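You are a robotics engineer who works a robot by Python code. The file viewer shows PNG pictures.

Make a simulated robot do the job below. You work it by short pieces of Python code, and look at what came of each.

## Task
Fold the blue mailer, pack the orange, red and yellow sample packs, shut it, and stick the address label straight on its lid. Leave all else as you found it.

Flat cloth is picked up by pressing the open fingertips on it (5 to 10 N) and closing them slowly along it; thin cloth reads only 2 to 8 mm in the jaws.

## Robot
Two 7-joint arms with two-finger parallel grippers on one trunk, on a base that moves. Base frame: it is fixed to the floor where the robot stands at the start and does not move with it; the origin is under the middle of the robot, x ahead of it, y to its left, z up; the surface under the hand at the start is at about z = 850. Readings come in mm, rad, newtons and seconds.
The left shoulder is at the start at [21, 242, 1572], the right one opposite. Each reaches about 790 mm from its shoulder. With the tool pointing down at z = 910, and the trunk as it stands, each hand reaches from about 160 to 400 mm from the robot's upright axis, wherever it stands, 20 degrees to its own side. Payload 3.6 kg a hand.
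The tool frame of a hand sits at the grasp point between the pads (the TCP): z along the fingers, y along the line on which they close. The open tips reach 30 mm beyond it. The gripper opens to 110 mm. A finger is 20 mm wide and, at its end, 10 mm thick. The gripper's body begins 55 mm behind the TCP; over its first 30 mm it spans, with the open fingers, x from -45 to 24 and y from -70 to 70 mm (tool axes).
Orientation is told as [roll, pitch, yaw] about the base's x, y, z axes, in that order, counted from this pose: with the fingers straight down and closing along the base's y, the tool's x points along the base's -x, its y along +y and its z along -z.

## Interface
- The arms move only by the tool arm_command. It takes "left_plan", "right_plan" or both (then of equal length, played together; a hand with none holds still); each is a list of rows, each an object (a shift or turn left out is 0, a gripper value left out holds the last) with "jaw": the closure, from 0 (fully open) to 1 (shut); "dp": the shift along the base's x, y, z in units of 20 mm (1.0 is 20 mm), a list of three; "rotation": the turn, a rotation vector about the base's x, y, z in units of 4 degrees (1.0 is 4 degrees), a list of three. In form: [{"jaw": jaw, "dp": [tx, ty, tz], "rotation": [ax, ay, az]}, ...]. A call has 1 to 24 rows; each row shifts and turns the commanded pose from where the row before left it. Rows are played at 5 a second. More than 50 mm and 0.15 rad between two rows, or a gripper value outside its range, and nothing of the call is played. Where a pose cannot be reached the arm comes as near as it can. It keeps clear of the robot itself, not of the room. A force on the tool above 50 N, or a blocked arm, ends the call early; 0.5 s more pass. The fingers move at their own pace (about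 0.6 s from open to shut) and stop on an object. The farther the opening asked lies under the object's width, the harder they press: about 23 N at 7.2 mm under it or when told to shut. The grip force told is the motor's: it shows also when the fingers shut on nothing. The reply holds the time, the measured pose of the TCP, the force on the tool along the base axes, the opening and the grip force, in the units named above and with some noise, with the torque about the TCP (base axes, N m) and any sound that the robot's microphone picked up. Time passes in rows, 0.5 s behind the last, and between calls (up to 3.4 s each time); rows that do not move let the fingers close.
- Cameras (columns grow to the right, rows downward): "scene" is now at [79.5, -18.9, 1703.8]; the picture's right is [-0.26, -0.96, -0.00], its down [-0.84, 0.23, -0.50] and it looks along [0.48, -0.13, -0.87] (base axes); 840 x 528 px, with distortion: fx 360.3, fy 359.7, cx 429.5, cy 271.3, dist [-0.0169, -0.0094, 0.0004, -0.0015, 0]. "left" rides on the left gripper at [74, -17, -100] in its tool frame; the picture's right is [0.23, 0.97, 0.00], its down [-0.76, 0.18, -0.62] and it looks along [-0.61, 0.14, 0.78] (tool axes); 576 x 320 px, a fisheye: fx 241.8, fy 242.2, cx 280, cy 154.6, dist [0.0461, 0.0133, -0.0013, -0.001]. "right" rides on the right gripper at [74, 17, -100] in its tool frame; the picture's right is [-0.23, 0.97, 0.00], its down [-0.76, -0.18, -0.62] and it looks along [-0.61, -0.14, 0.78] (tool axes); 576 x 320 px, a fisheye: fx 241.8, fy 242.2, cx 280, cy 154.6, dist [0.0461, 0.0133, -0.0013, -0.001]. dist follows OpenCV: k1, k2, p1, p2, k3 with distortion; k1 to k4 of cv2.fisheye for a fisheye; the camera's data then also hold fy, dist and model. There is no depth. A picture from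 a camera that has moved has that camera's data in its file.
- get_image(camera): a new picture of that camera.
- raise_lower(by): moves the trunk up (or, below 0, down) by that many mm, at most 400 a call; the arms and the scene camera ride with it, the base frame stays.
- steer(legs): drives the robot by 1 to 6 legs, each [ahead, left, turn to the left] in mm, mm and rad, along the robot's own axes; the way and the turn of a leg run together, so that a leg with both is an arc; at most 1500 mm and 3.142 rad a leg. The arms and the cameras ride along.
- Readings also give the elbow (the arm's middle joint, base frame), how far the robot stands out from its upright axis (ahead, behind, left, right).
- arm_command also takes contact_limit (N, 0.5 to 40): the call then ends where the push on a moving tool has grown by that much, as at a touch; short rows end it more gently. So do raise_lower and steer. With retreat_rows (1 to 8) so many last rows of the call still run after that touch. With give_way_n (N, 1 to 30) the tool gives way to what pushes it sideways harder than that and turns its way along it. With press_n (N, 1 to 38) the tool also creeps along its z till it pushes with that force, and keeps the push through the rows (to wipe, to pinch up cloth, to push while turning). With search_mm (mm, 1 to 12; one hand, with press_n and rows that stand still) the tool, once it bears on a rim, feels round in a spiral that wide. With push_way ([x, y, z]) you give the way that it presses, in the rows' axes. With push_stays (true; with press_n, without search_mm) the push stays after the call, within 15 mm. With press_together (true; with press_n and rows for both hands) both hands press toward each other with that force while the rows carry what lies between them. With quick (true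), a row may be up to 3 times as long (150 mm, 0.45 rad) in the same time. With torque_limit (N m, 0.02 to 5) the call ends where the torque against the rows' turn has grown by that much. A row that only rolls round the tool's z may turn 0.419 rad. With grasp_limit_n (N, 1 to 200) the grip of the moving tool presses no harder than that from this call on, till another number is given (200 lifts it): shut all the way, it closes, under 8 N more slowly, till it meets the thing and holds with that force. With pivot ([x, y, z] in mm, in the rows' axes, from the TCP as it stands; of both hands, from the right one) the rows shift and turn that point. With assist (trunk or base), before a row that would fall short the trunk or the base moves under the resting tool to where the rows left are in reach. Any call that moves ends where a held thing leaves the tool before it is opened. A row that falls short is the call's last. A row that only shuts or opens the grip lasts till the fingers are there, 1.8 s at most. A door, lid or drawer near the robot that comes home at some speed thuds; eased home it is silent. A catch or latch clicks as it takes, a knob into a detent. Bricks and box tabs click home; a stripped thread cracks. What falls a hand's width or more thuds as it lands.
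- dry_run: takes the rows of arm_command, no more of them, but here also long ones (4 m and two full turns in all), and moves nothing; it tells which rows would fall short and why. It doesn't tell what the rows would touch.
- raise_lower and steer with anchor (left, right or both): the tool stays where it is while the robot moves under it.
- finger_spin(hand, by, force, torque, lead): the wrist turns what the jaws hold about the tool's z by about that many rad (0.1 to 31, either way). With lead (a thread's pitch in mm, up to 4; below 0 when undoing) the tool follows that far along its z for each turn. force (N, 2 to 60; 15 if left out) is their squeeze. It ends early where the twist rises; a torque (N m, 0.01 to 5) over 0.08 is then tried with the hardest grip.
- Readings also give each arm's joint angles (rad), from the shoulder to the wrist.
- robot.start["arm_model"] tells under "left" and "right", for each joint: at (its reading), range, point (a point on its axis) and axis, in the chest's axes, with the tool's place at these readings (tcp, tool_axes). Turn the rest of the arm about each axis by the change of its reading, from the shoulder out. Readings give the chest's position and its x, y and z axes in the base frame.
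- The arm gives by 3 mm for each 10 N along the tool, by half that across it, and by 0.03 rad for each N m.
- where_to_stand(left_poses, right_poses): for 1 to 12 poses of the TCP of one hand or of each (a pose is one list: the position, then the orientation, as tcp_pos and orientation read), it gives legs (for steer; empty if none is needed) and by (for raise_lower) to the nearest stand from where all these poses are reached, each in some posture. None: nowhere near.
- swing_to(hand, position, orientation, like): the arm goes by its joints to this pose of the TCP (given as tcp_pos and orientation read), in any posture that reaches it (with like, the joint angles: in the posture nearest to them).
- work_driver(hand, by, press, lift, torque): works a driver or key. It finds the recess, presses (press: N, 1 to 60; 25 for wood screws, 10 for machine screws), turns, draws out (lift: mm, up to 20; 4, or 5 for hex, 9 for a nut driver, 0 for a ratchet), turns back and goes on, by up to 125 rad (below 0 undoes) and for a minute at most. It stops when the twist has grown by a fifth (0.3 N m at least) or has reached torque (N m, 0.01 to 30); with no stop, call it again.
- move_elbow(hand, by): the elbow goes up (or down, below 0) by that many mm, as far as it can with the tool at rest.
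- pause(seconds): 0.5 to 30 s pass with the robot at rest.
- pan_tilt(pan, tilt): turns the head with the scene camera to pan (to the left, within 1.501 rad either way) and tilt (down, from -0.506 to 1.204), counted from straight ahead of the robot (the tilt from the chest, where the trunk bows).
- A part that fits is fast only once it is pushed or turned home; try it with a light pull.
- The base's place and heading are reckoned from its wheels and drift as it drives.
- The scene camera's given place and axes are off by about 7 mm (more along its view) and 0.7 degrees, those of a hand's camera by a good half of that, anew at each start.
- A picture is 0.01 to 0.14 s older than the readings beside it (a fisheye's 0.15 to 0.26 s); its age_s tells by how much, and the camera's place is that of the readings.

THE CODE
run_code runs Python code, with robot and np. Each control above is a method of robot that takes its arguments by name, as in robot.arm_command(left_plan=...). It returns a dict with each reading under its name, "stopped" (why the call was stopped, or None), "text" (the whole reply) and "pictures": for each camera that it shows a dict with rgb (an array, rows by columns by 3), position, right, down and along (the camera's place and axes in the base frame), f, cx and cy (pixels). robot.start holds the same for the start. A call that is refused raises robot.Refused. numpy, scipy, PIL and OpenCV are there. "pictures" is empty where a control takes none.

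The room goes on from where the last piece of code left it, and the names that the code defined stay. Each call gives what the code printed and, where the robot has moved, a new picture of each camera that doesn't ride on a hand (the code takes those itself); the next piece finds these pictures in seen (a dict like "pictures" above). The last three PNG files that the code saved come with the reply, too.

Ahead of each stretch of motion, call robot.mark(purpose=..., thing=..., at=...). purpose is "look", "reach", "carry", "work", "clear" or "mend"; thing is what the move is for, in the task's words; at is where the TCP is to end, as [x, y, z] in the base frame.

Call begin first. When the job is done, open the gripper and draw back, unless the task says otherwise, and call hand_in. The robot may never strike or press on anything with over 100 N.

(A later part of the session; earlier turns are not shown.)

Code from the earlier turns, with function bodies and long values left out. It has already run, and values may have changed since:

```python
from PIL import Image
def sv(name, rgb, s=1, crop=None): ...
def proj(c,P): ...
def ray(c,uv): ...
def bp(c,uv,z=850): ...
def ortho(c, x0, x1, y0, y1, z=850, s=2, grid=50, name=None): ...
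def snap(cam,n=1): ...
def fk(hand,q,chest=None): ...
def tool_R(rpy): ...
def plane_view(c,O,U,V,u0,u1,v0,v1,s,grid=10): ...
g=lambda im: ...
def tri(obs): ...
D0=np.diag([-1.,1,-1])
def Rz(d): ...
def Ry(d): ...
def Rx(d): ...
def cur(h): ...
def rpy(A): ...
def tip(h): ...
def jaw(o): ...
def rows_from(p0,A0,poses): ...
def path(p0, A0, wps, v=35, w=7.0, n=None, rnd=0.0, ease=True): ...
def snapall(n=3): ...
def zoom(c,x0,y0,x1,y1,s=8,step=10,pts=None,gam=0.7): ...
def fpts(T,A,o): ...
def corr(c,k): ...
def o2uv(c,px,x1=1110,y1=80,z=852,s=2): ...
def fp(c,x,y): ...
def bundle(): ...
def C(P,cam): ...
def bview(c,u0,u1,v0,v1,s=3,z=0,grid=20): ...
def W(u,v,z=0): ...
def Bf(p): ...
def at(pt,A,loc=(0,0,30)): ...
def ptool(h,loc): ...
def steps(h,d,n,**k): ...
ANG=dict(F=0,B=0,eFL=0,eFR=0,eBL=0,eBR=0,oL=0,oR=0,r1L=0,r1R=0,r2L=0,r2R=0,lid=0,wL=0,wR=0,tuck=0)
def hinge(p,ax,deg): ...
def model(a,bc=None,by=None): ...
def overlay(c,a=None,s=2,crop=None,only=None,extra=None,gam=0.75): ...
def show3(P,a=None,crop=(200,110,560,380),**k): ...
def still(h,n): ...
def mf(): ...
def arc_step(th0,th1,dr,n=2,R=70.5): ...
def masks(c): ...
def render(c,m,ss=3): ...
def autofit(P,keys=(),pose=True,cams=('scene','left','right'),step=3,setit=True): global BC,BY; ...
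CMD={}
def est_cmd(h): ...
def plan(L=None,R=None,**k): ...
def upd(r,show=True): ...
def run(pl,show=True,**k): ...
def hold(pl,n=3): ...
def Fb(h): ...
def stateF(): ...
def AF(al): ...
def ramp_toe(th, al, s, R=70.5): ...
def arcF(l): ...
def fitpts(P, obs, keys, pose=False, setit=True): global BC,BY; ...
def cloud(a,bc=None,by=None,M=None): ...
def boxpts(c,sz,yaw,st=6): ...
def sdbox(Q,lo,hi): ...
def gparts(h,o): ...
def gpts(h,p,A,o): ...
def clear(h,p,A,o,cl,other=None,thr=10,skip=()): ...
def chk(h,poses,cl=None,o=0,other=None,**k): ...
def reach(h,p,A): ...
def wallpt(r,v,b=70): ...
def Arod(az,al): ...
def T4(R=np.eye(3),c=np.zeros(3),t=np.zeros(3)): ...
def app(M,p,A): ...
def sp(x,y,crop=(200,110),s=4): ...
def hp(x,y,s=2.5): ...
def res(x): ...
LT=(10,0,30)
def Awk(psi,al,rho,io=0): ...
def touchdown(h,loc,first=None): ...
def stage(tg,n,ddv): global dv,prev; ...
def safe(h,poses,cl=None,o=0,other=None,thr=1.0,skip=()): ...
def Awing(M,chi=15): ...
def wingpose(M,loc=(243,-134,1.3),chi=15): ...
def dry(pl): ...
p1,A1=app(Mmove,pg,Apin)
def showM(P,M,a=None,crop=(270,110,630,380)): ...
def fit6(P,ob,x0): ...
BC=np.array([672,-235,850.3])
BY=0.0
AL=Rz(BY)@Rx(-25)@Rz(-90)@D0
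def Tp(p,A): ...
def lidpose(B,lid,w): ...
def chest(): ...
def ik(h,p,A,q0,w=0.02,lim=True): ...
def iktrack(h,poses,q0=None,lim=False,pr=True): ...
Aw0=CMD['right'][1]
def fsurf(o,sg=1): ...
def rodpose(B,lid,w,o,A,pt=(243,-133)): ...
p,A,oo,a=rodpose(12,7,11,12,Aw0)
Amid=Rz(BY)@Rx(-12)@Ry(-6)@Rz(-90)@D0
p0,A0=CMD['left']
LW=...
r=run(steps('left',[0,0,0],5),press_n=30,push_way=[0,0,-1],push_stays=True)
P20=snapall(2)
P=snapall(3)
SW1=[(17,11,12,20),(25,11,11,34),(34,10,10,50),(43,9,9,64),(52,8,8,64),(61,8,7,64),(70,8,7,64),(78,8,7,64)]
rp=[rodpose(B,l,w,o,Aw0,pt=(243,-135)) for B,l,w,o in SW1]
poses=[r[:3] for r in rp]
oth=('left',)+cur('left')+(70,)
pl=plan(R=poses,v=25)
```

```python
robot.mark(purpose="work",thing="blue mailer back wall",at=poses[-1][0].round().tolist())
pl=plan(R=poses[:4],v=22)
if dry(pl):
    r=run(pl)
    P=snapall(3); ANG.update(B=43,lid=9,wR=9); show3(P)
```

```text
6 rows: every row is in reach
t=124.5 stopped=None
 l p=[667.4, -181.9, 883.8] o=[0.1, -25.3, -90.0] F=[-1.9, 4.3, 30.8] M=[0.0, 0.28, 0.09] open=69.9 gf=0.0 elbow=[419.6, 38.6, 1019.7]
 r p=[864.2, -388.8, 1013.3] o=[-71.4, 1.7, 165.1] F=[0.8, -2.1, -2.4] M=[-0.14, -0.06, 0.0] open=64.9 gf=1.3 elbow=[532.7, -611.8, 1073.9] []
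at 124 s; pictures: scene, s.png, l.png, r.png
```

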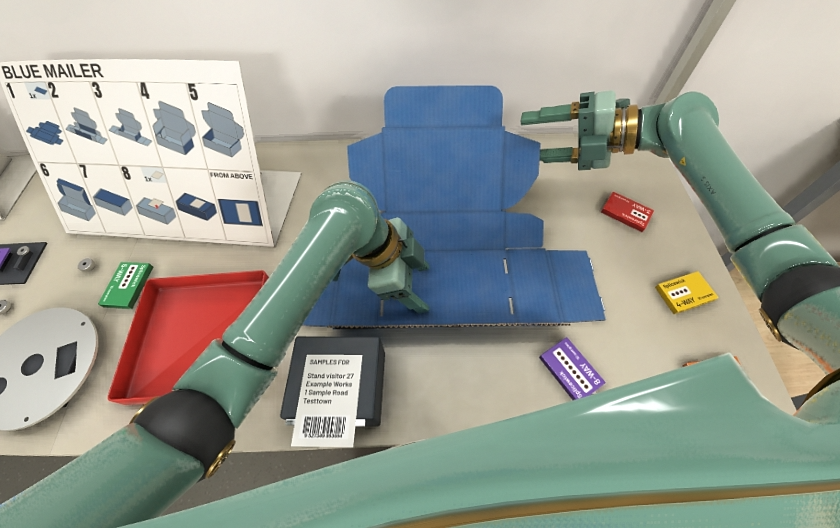

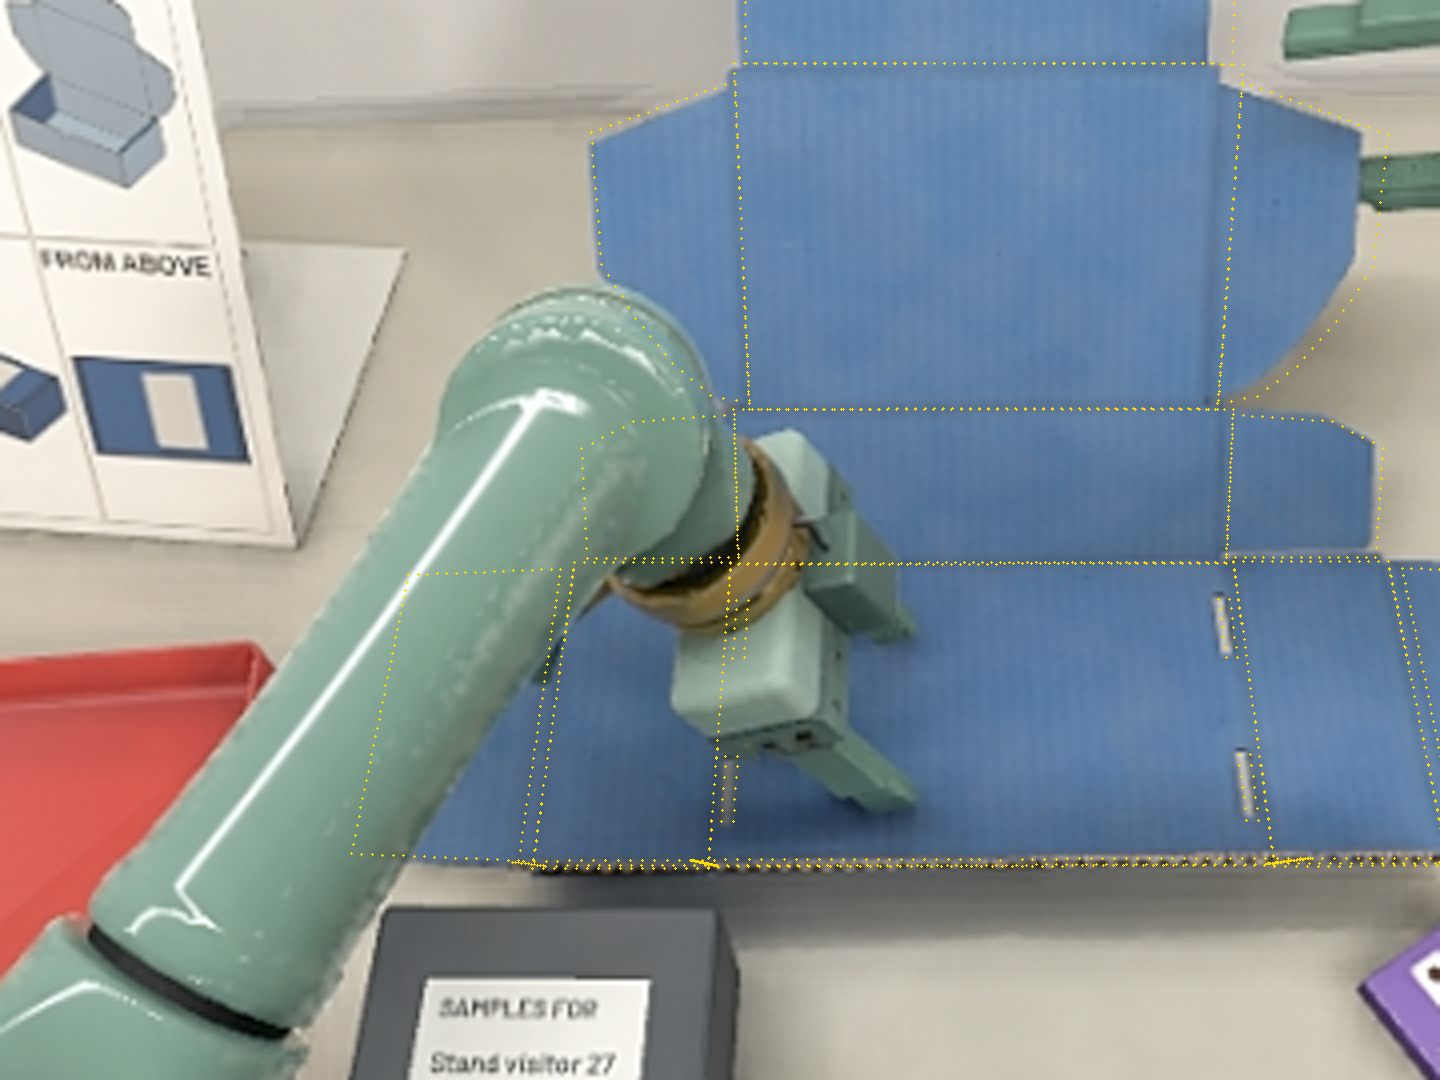

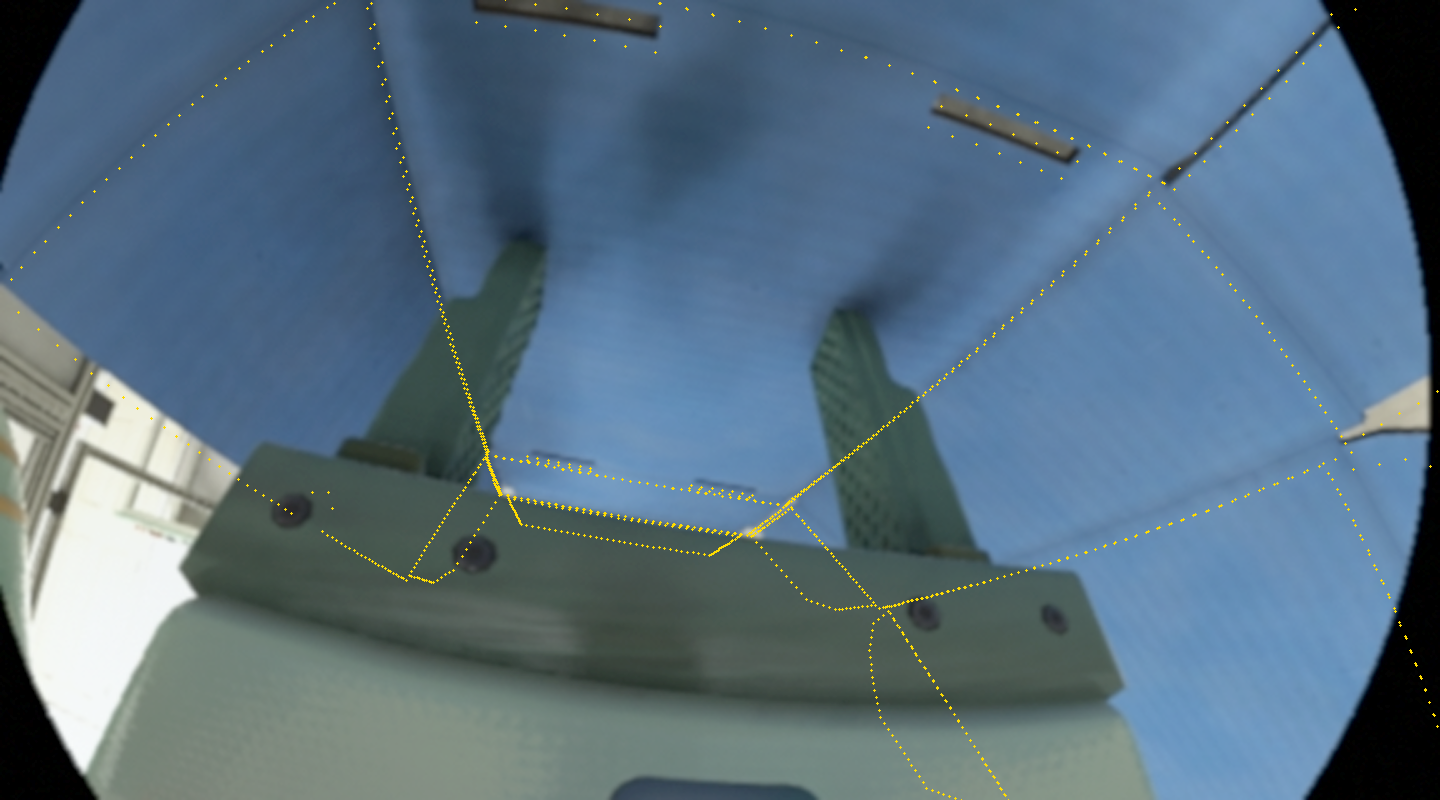

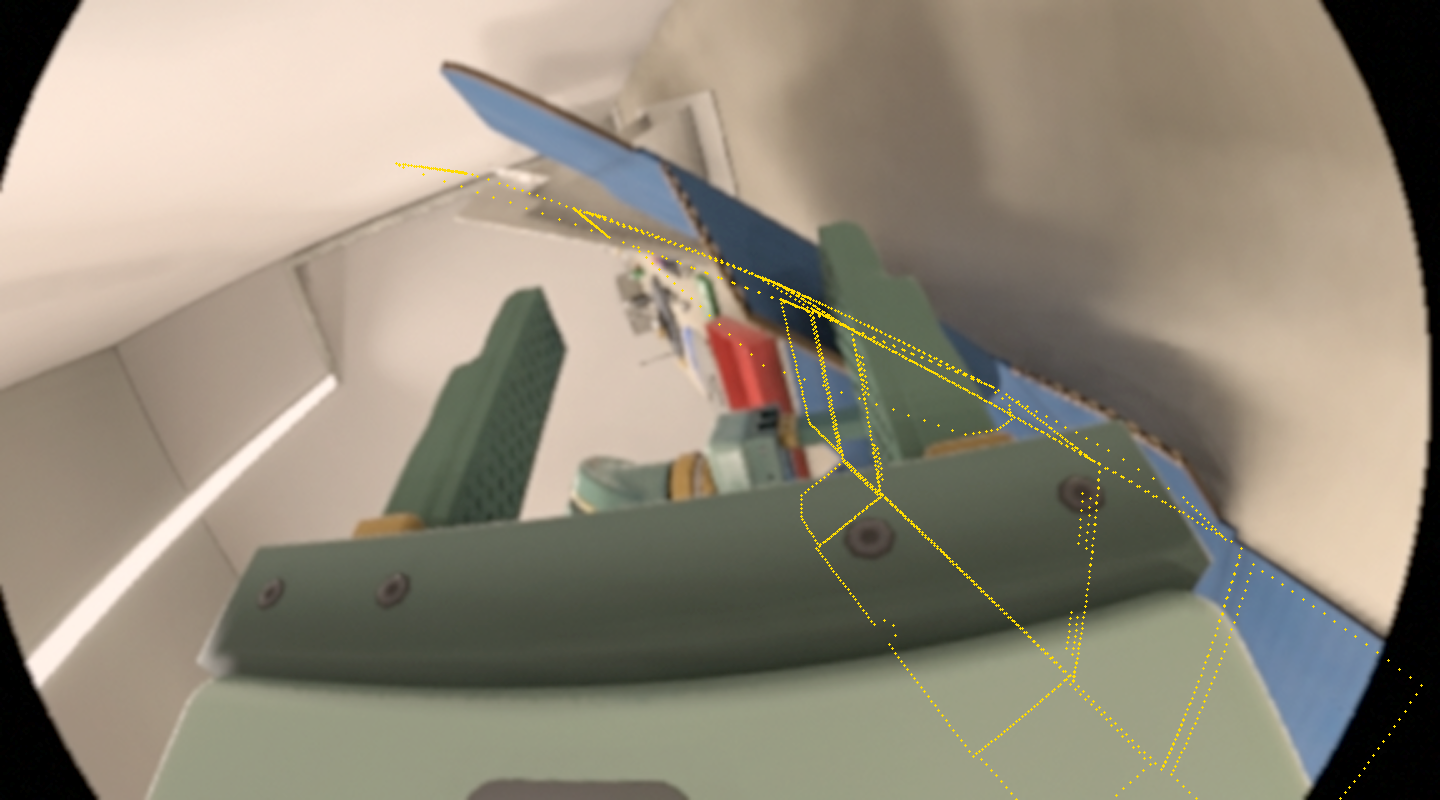

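```python
obs=[('right',hp(748,315),'wR',(262,-166)),('right',hp(662,165),'wR',(282,-105)),('right',hp(445,68),'tuck',(350,-90)),
('scene',sp(1360,133),'wR',(262,-166)),('scene',sp(1354,260),'wR',(208,-166)),('scene',sp(1220,85),'wR',(282,-105)),('scene',sp(592,145),'wL',(262,166)),('scene',sp(735,85),'wL',(282,105)),
('scene',sp(1370,548),'eBR',(77,-181)),('left',hp(1342,438),'B',(144.5,-112)),('left',hp(1170,180),'base',(74,-114)),('left',hp(1075,157),'base',(54,-106.5)),('left',hp(476,5),'base',(-54,-106.5))]
fitpts(P,obs,['B','lid','wR'],pose=True,setit=False)
fitpts(P,obs[:11],['B','lid','wR'],pose=True)
show3(P,crop=(260,70,620,340))
```

```text
fit [731.  -41.1 850.3] -25.07 {'B': 20.8, 'lid': 23.7, 'wR': 5.1} [ -1.2 -26.5   0.6  -4.9  29.9   1.  -65.1  17.3 -73.8  15.8 -57.9   8.
 -32.2 -36.3 -38.6 -23.7 -95.1  13.7 -89.2  15.7 -61.7  58.6 -28.2  49.
  48.4 -17.9]
fit [800.6 -57.8 850.3] -35.98 {'B': 7.7, 'lid': 52.0, 'wR': 3.0} [  5.5 -28.9  -2.7 -14.1  10.7   5.3 -50.7  14.6 -60.6  11.2 -40.3   1.4
   0.3 -56.3 -10.2 -41.1 -89.3  -1.1 -87.2  15.5 -32.6  82.6]
at 124 s; pictures: s.png, l.png, r.png
```

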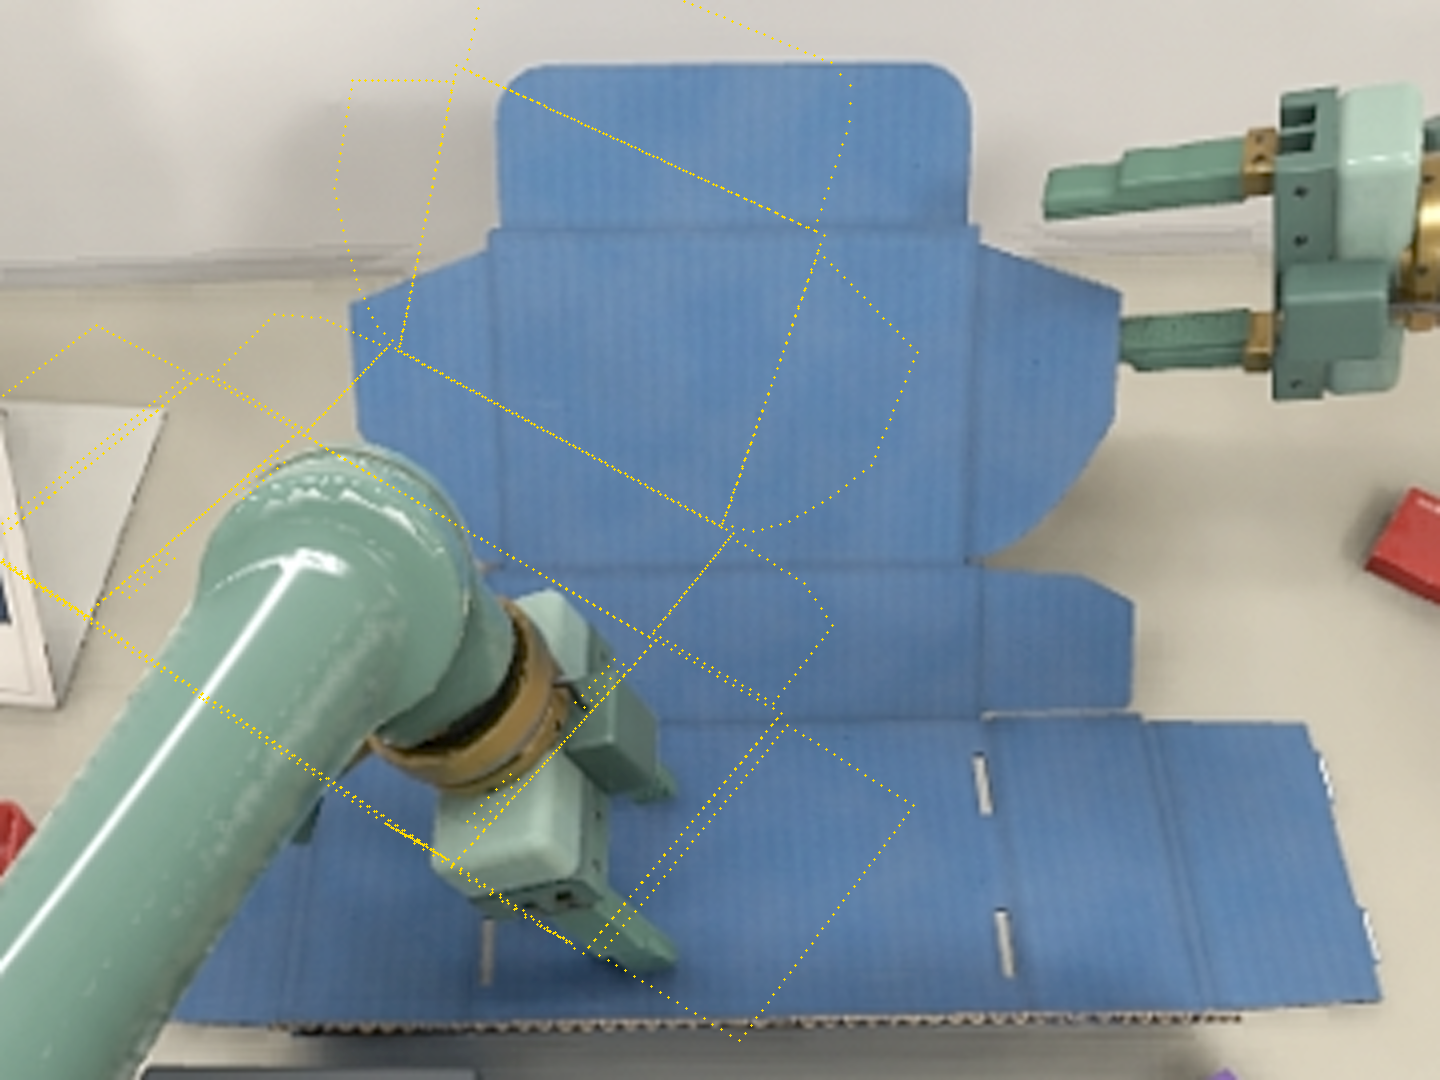

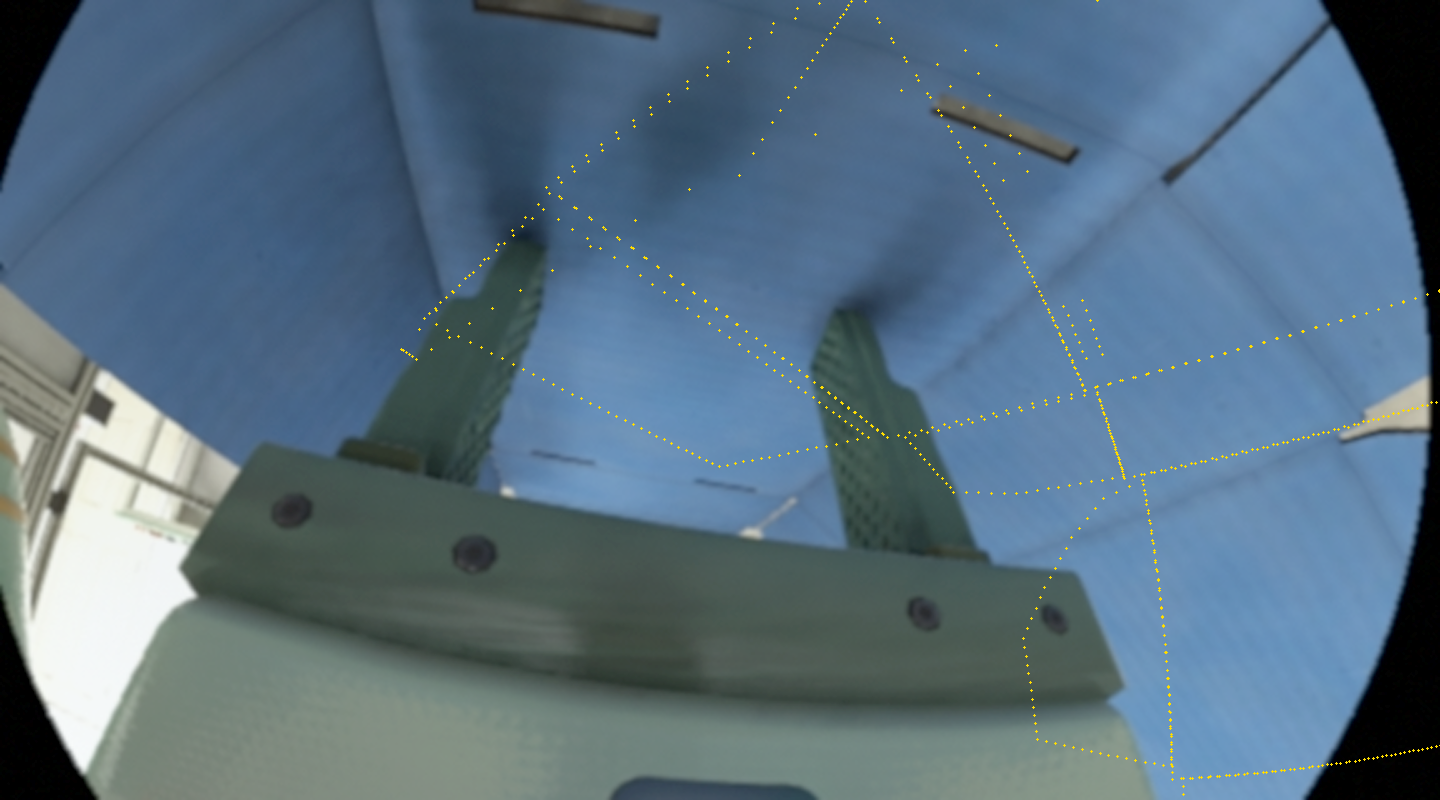

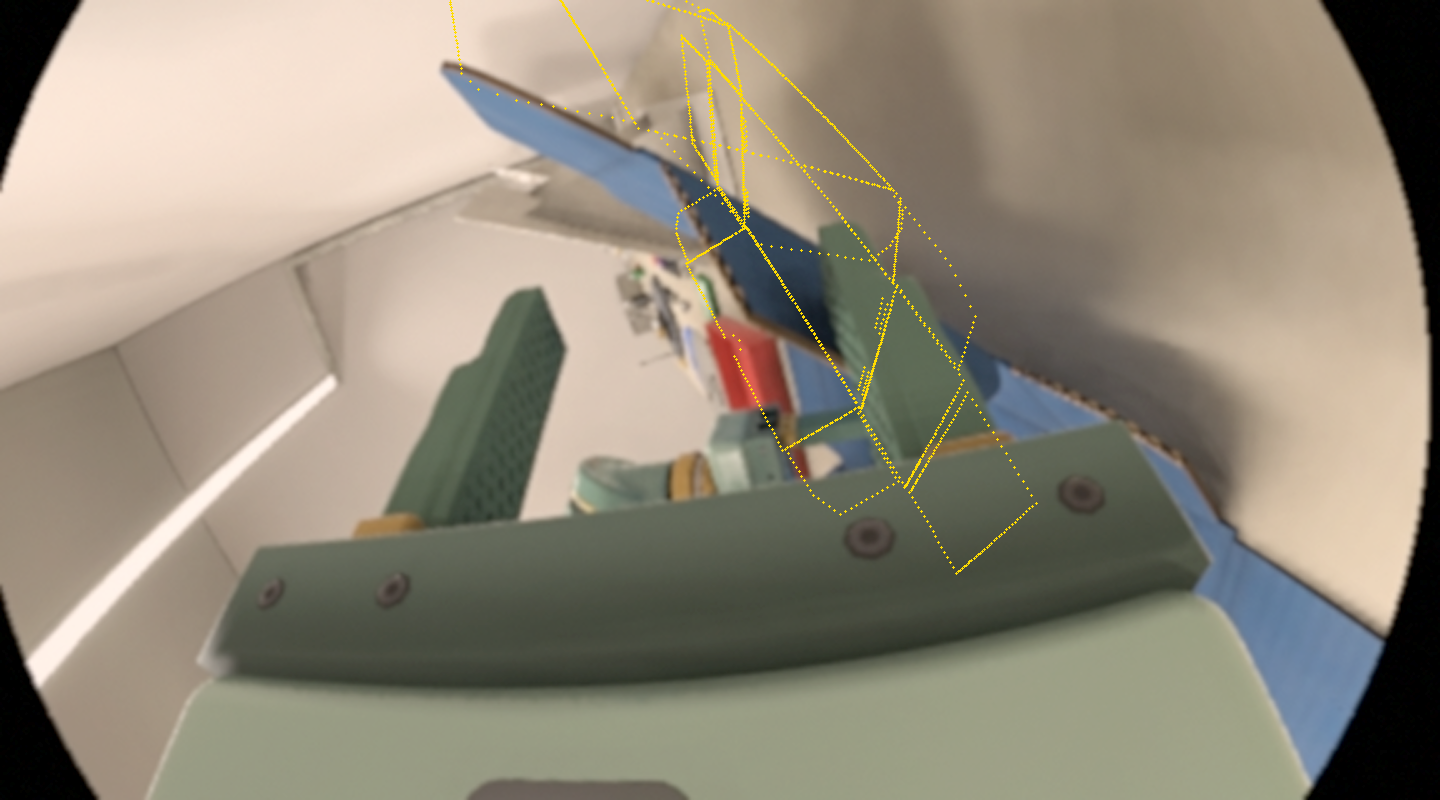

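```python
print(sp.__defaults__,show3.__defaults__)
BC=np.array([672,-233.5,850.3]); BY=0.5; ANG.update(B=43,lid=9,wR=20)
CR=[260,70,620,340]
def sp(x,y,crop=None,s=4):
    crop=crop or CR; return np.array([crop[0]+x/s-0.5,crop[1]+y/s-0.5])
def show3(P,a=None,crop=None,**k):
    crop=tuple(crop or CR)
    Image.fromarray(overlay(C(P,'scene'),a,4,crop,**k)).save('s.png'); Image.fromarray(overlay(C(P,'left'),a,2.5,**k)).save('l.png'); Image.fromarray(overlay(C(P,'right'),a,2.5,**k)).save('r.png')
c0=(200,110)
obs=[('right',hp(748,315),'wR',(262,-166)),('right',hp(662,165),'wR',(282,-105)),('right',hp(445,68),'tuck',(350,-90)),
('scene',sp(1360,133,c0),'wR',(262,-166)),('scene',sp(1354,260,c0),'wR',(208,-166)),('scene',sp(1220,85,c0),'wR',(282,-105)),('scene',sp(592,145,c0),'wL',(262,166)),('scene',sp(735,85,c0),'wL',(282,105)),
('scene',sp(1370,548,c0),'eBR',(77,-181)),('left',hp(1342,438),'B',(144.5,-112)),('left',hp(1170,180),'base',(74,-114)),('left',hp(1075,157),'base',(54,-106.5)),('left',hp(476,5),'base',(-54,-106.5))]
fitpts(P,obs,['B','lid','wR'],pose=True)
show3(P)
```

```text
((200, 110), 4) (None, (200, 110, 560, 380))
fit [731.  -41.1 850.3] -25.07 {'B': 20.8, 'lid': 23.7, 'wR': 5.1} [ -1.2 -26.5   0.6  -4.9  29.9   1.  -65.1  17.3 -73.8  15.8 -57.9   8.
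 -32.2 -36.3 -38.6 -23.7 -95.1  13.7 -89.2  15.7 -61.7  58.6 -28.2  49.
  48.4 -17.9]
at 124 s; pictures: s.png, l.png, r.png
```

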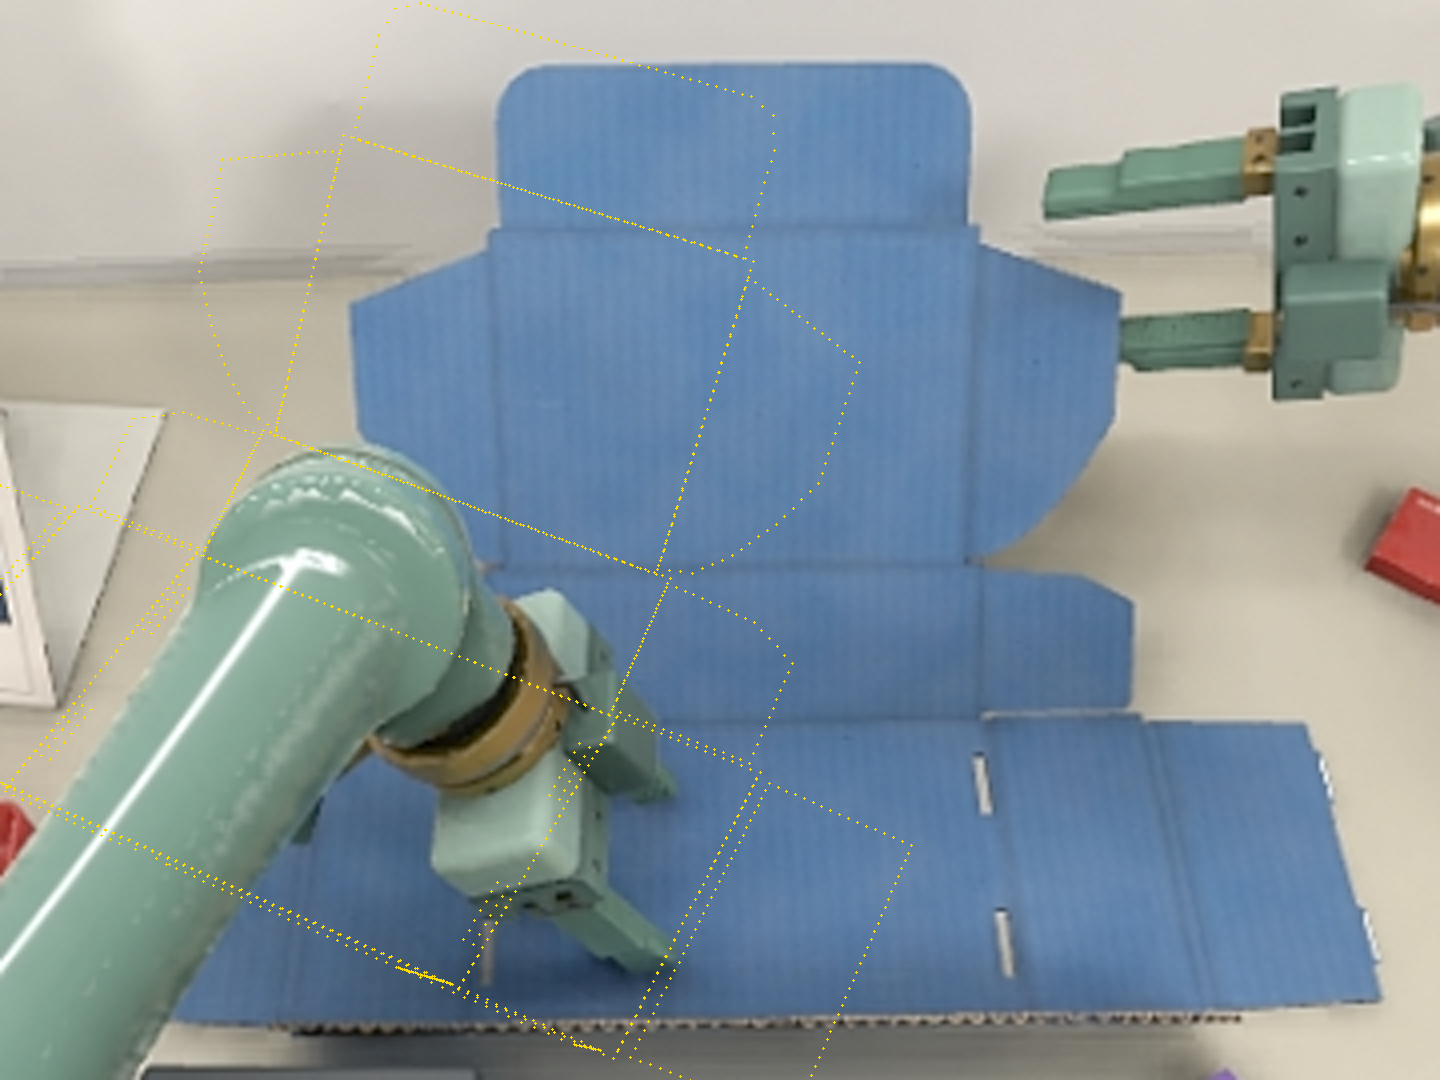

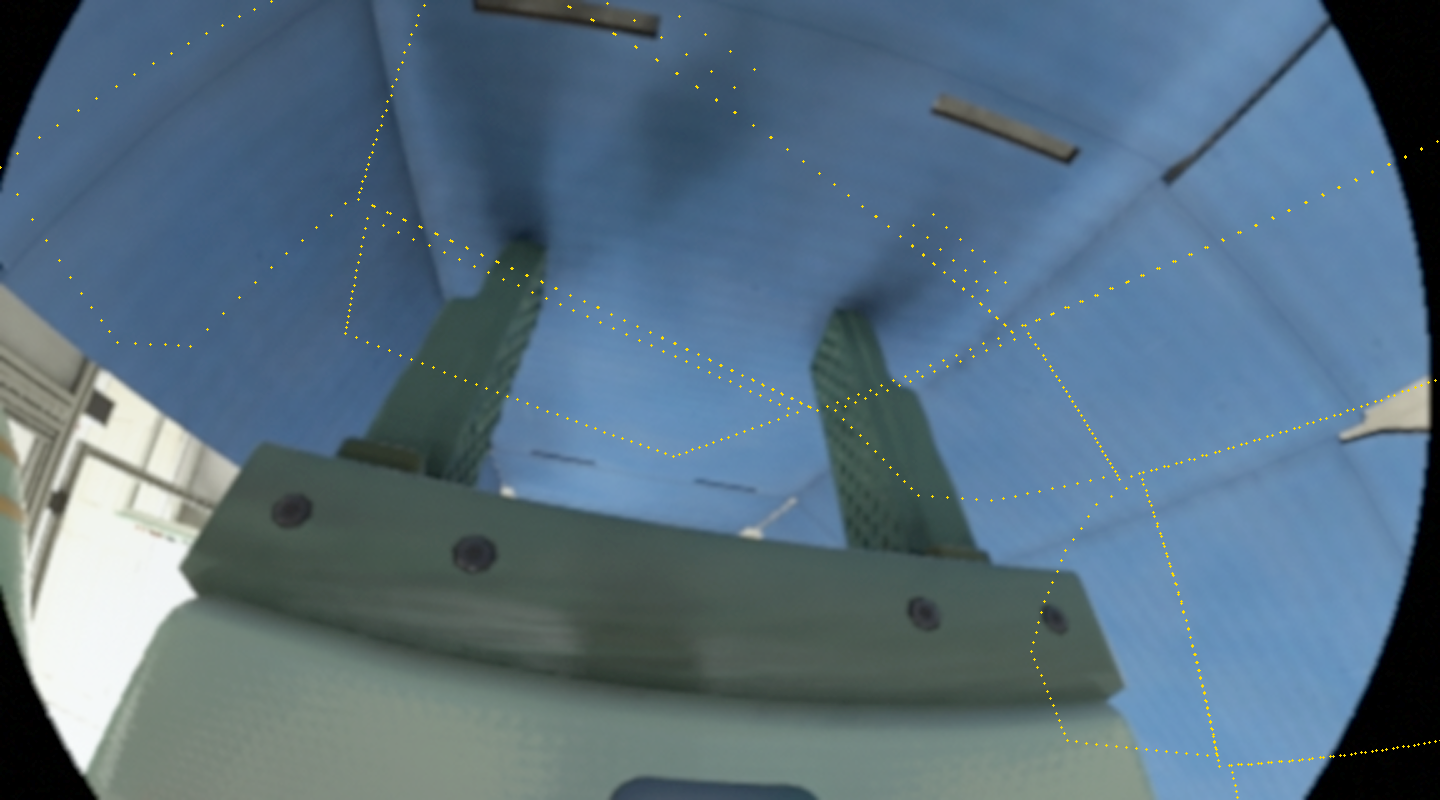

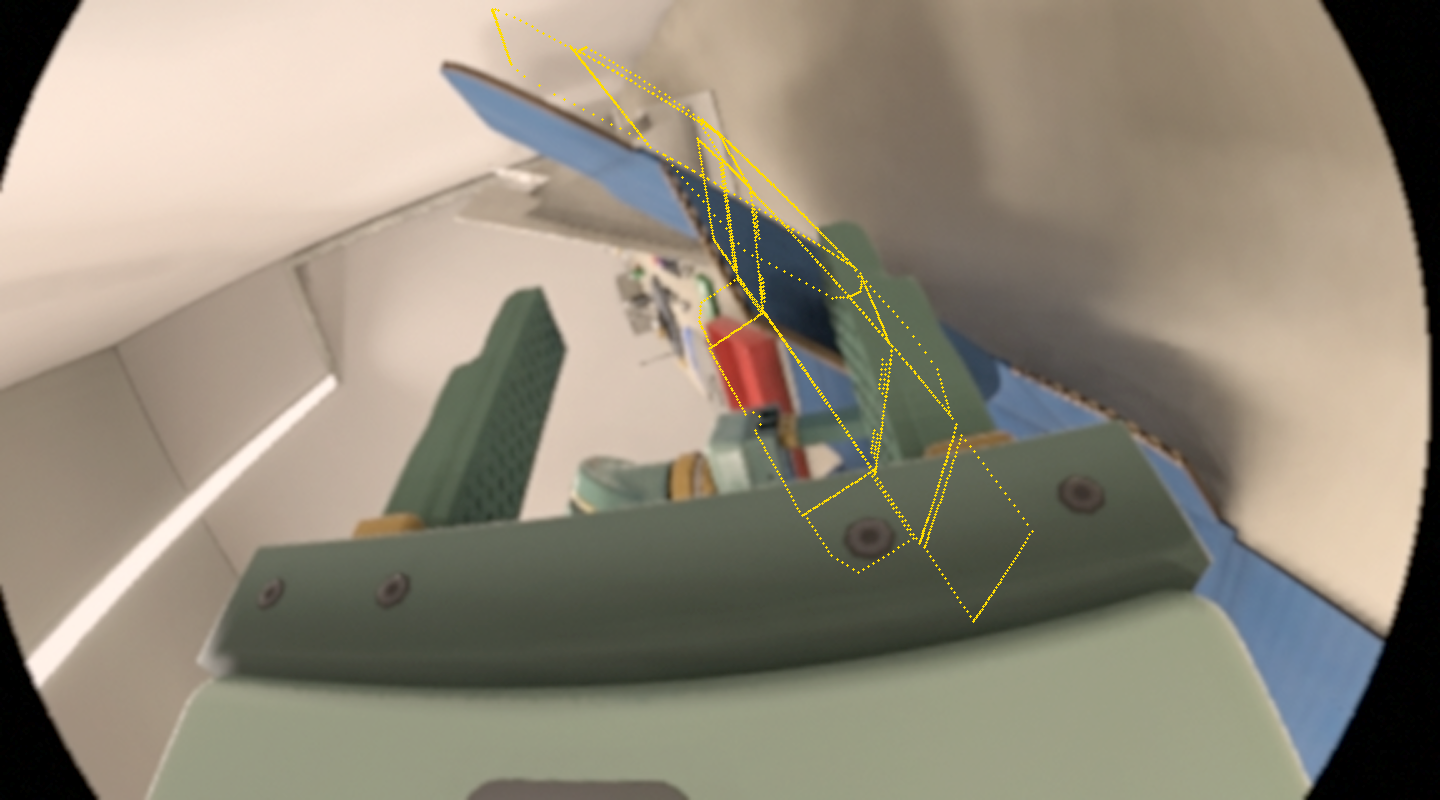

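```python
BC=np.array([672,-233.5,850.3]); BY=0.5; ANG.update(B=43,lid=9,wR=20)
obs=obs[:9]+[('left',hp(1342,438),'B',(144.5,110)),('left',hp(1170,180),'base',(74,114)),('left',hp(1075,157),'base',(54,106.5))]
fitpts(P,obs,['B','lid','wR'],pose=True)
show3(P)
```

```text
fit [ 673.  -232.7  850.3] 0.46 {'B': 40.0, 'lid': 5.0, 'wR': 22.5} [ 1.2  0.9  0.2  0.9 -1.  -1.8  1.3 -1.6  0.6 -0.   0.3 -0.6 -0.4 -2.6
 -1.1 -0.2 -0.6  1.   6.1 -0.5 -1.6 -1.9 -2.3  3.8]
at 124 s; pictures: s.png, l.png, r.png
```

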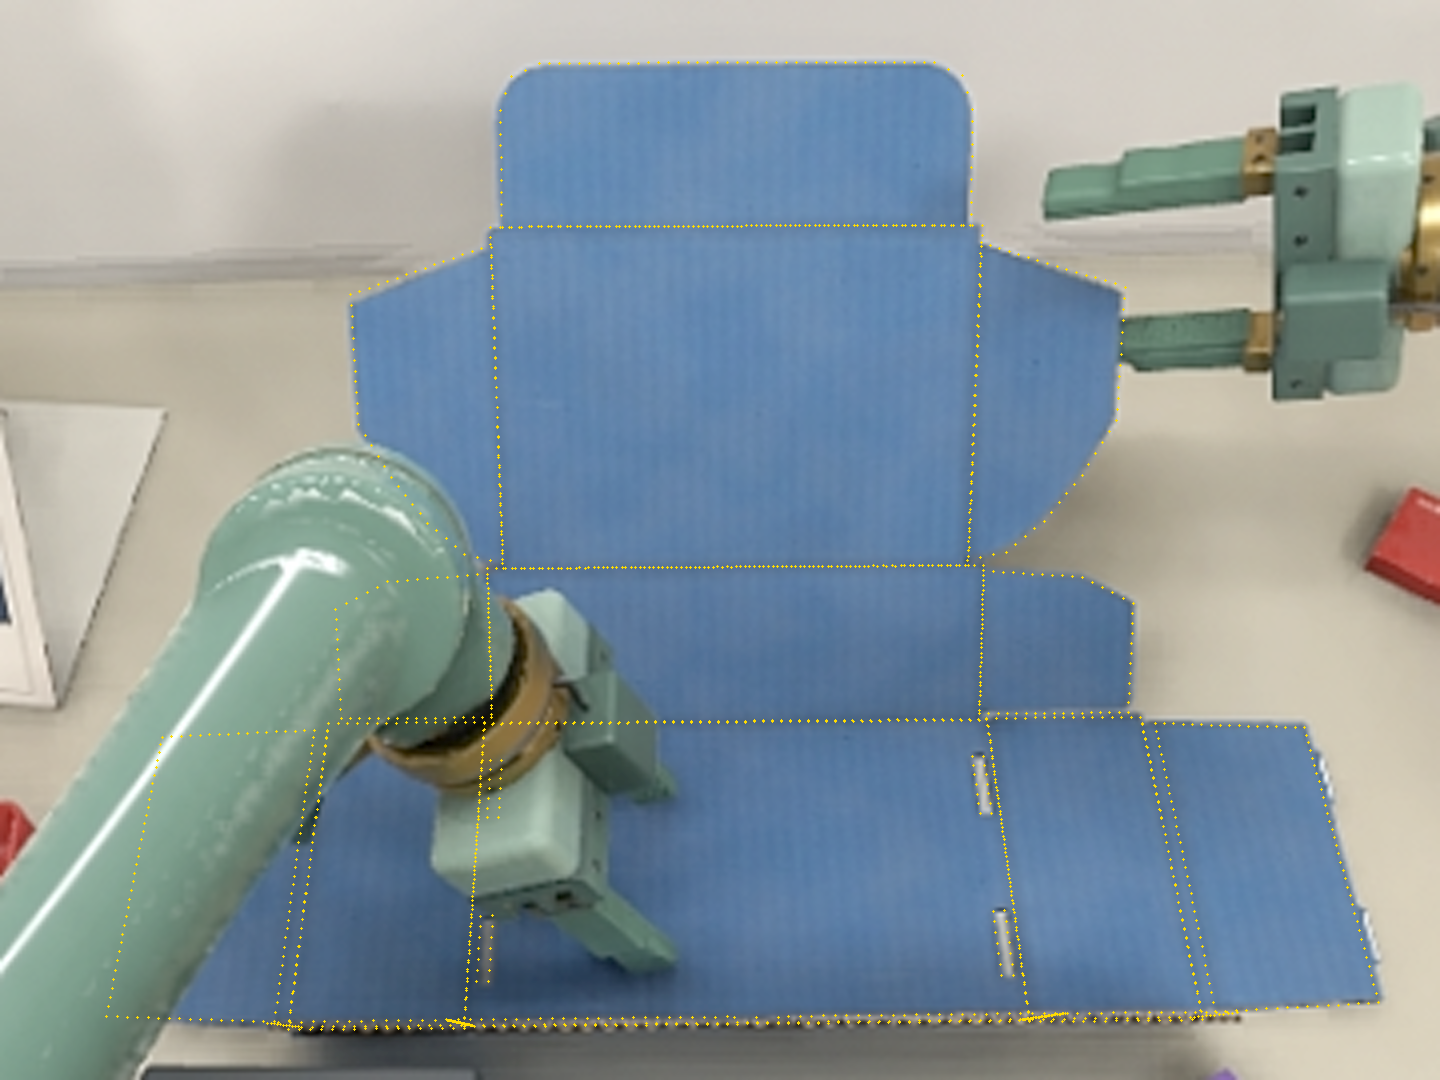

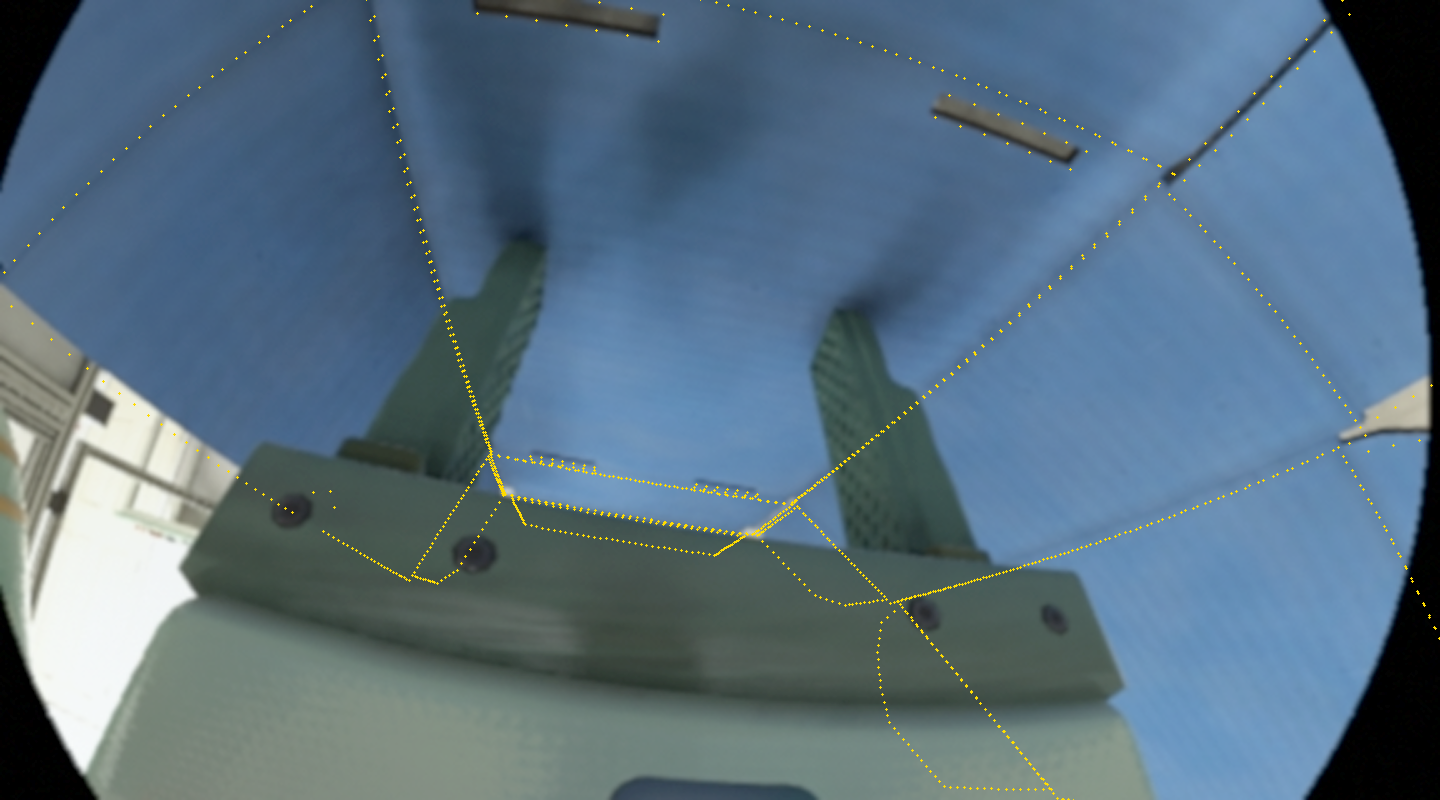

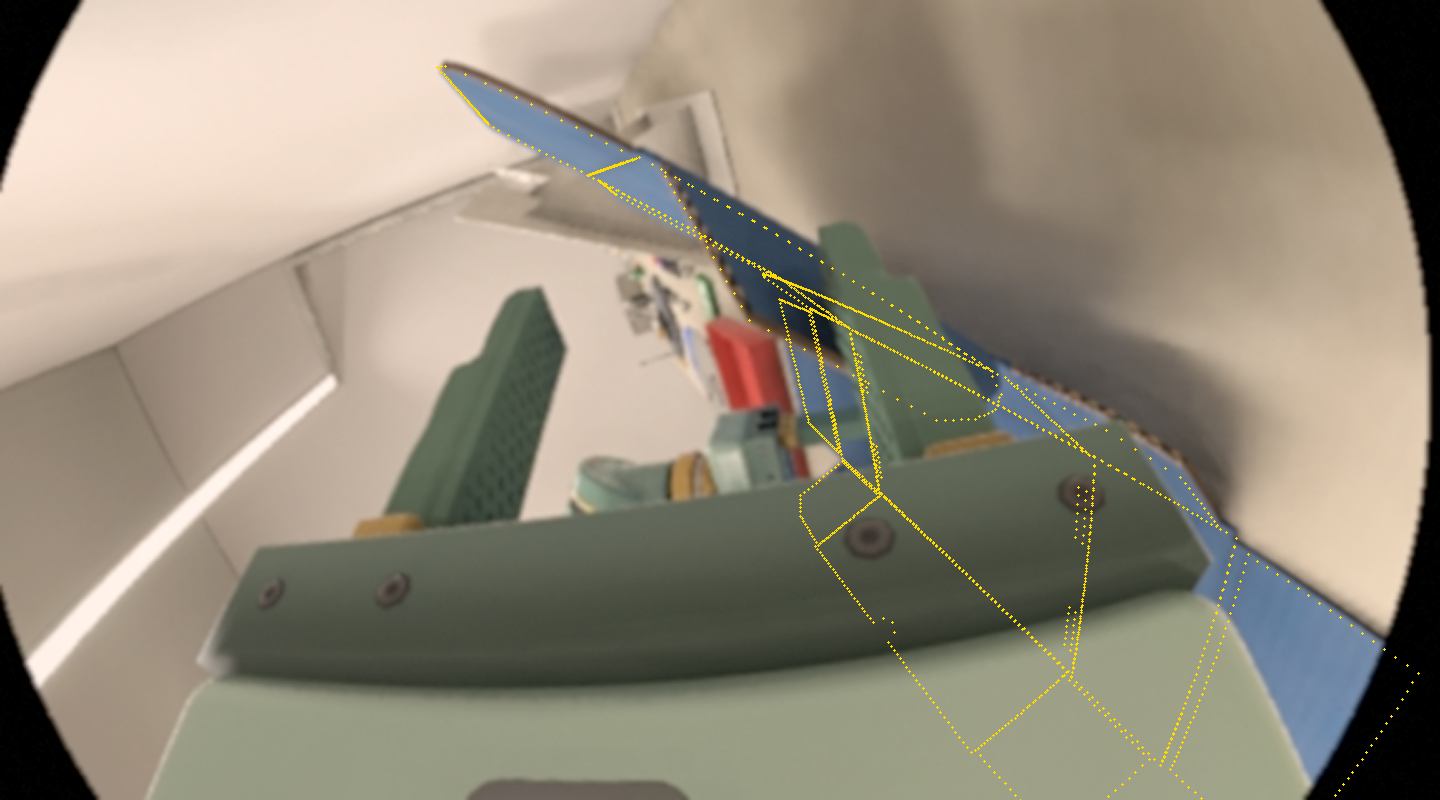

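```python
def slope(phi): return np.degrees(np.arcsin(-(Aw0[:,2]@(Rz(BY)@np.array([-np.sin(np.radians(phi)),0,np.cos(np.radians(phi))])))))
SW=[(50,5),(60,5),(70,6),(79,6)]
rp=[rodpose(B,l,slope(B+l),64,Aw0,pt=(240,-126)) for B,l in SW]
poses=[r[:3] for r in rp]
print([p[0].round().tolist() for p in poses],[round(r[3]['wR']) for r in rp])
oth=('left',)+cur('left')+(70,)
s1=safe('right',poses,[cloud(r[3]) for r in rp],other=oth,thr=1,skip=(('f+','wR'),('t+','wR')))
s2=safe('left',[(cur('left')[0],cur('left')[1],70)]*len(rp),[cloud(r[3]) for r in rp],thr=1,skip=(('f+','base'),('f-','base')))
pl=plan(R=poses,v=24)
if s1 and s2 and dry(pl):
    r=run(pl)
    P=snapall(3); ANG.update(rp[-1][3]); show3(P)
```

```text
[[846.0, -377.0, 1027.0], [822.0, -377.0, 1042.0], [795.0, -377.0, 1054.0], [771.0, -377.0, 1060.0]] [23, 21, 19, 16]
6 rows: every row is in reach
t=126.1 stopped=None
 l p=[667.7, -181.7, 883.8] o=[0.1, -25.4, -89.8] F=[0.4, 4.4, 29.6] M=[-0.01, 0.26, 0.11] open=69.8 gf=0.0 elbow=[419.6, 38.6, 1019.7]
 r p=[768.8, -375.4, 1062.2] o=[-71.8, 1.7, 165.1] F=[0.9, -1.4, -0.1] M=[-0.03, -0.04, 0.02] open=64.2 gf=0.1 elbow=[462.3, -666.5, 1088.9] []
at 126 s; pictures: scene, s.png, l.png, r.png
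```

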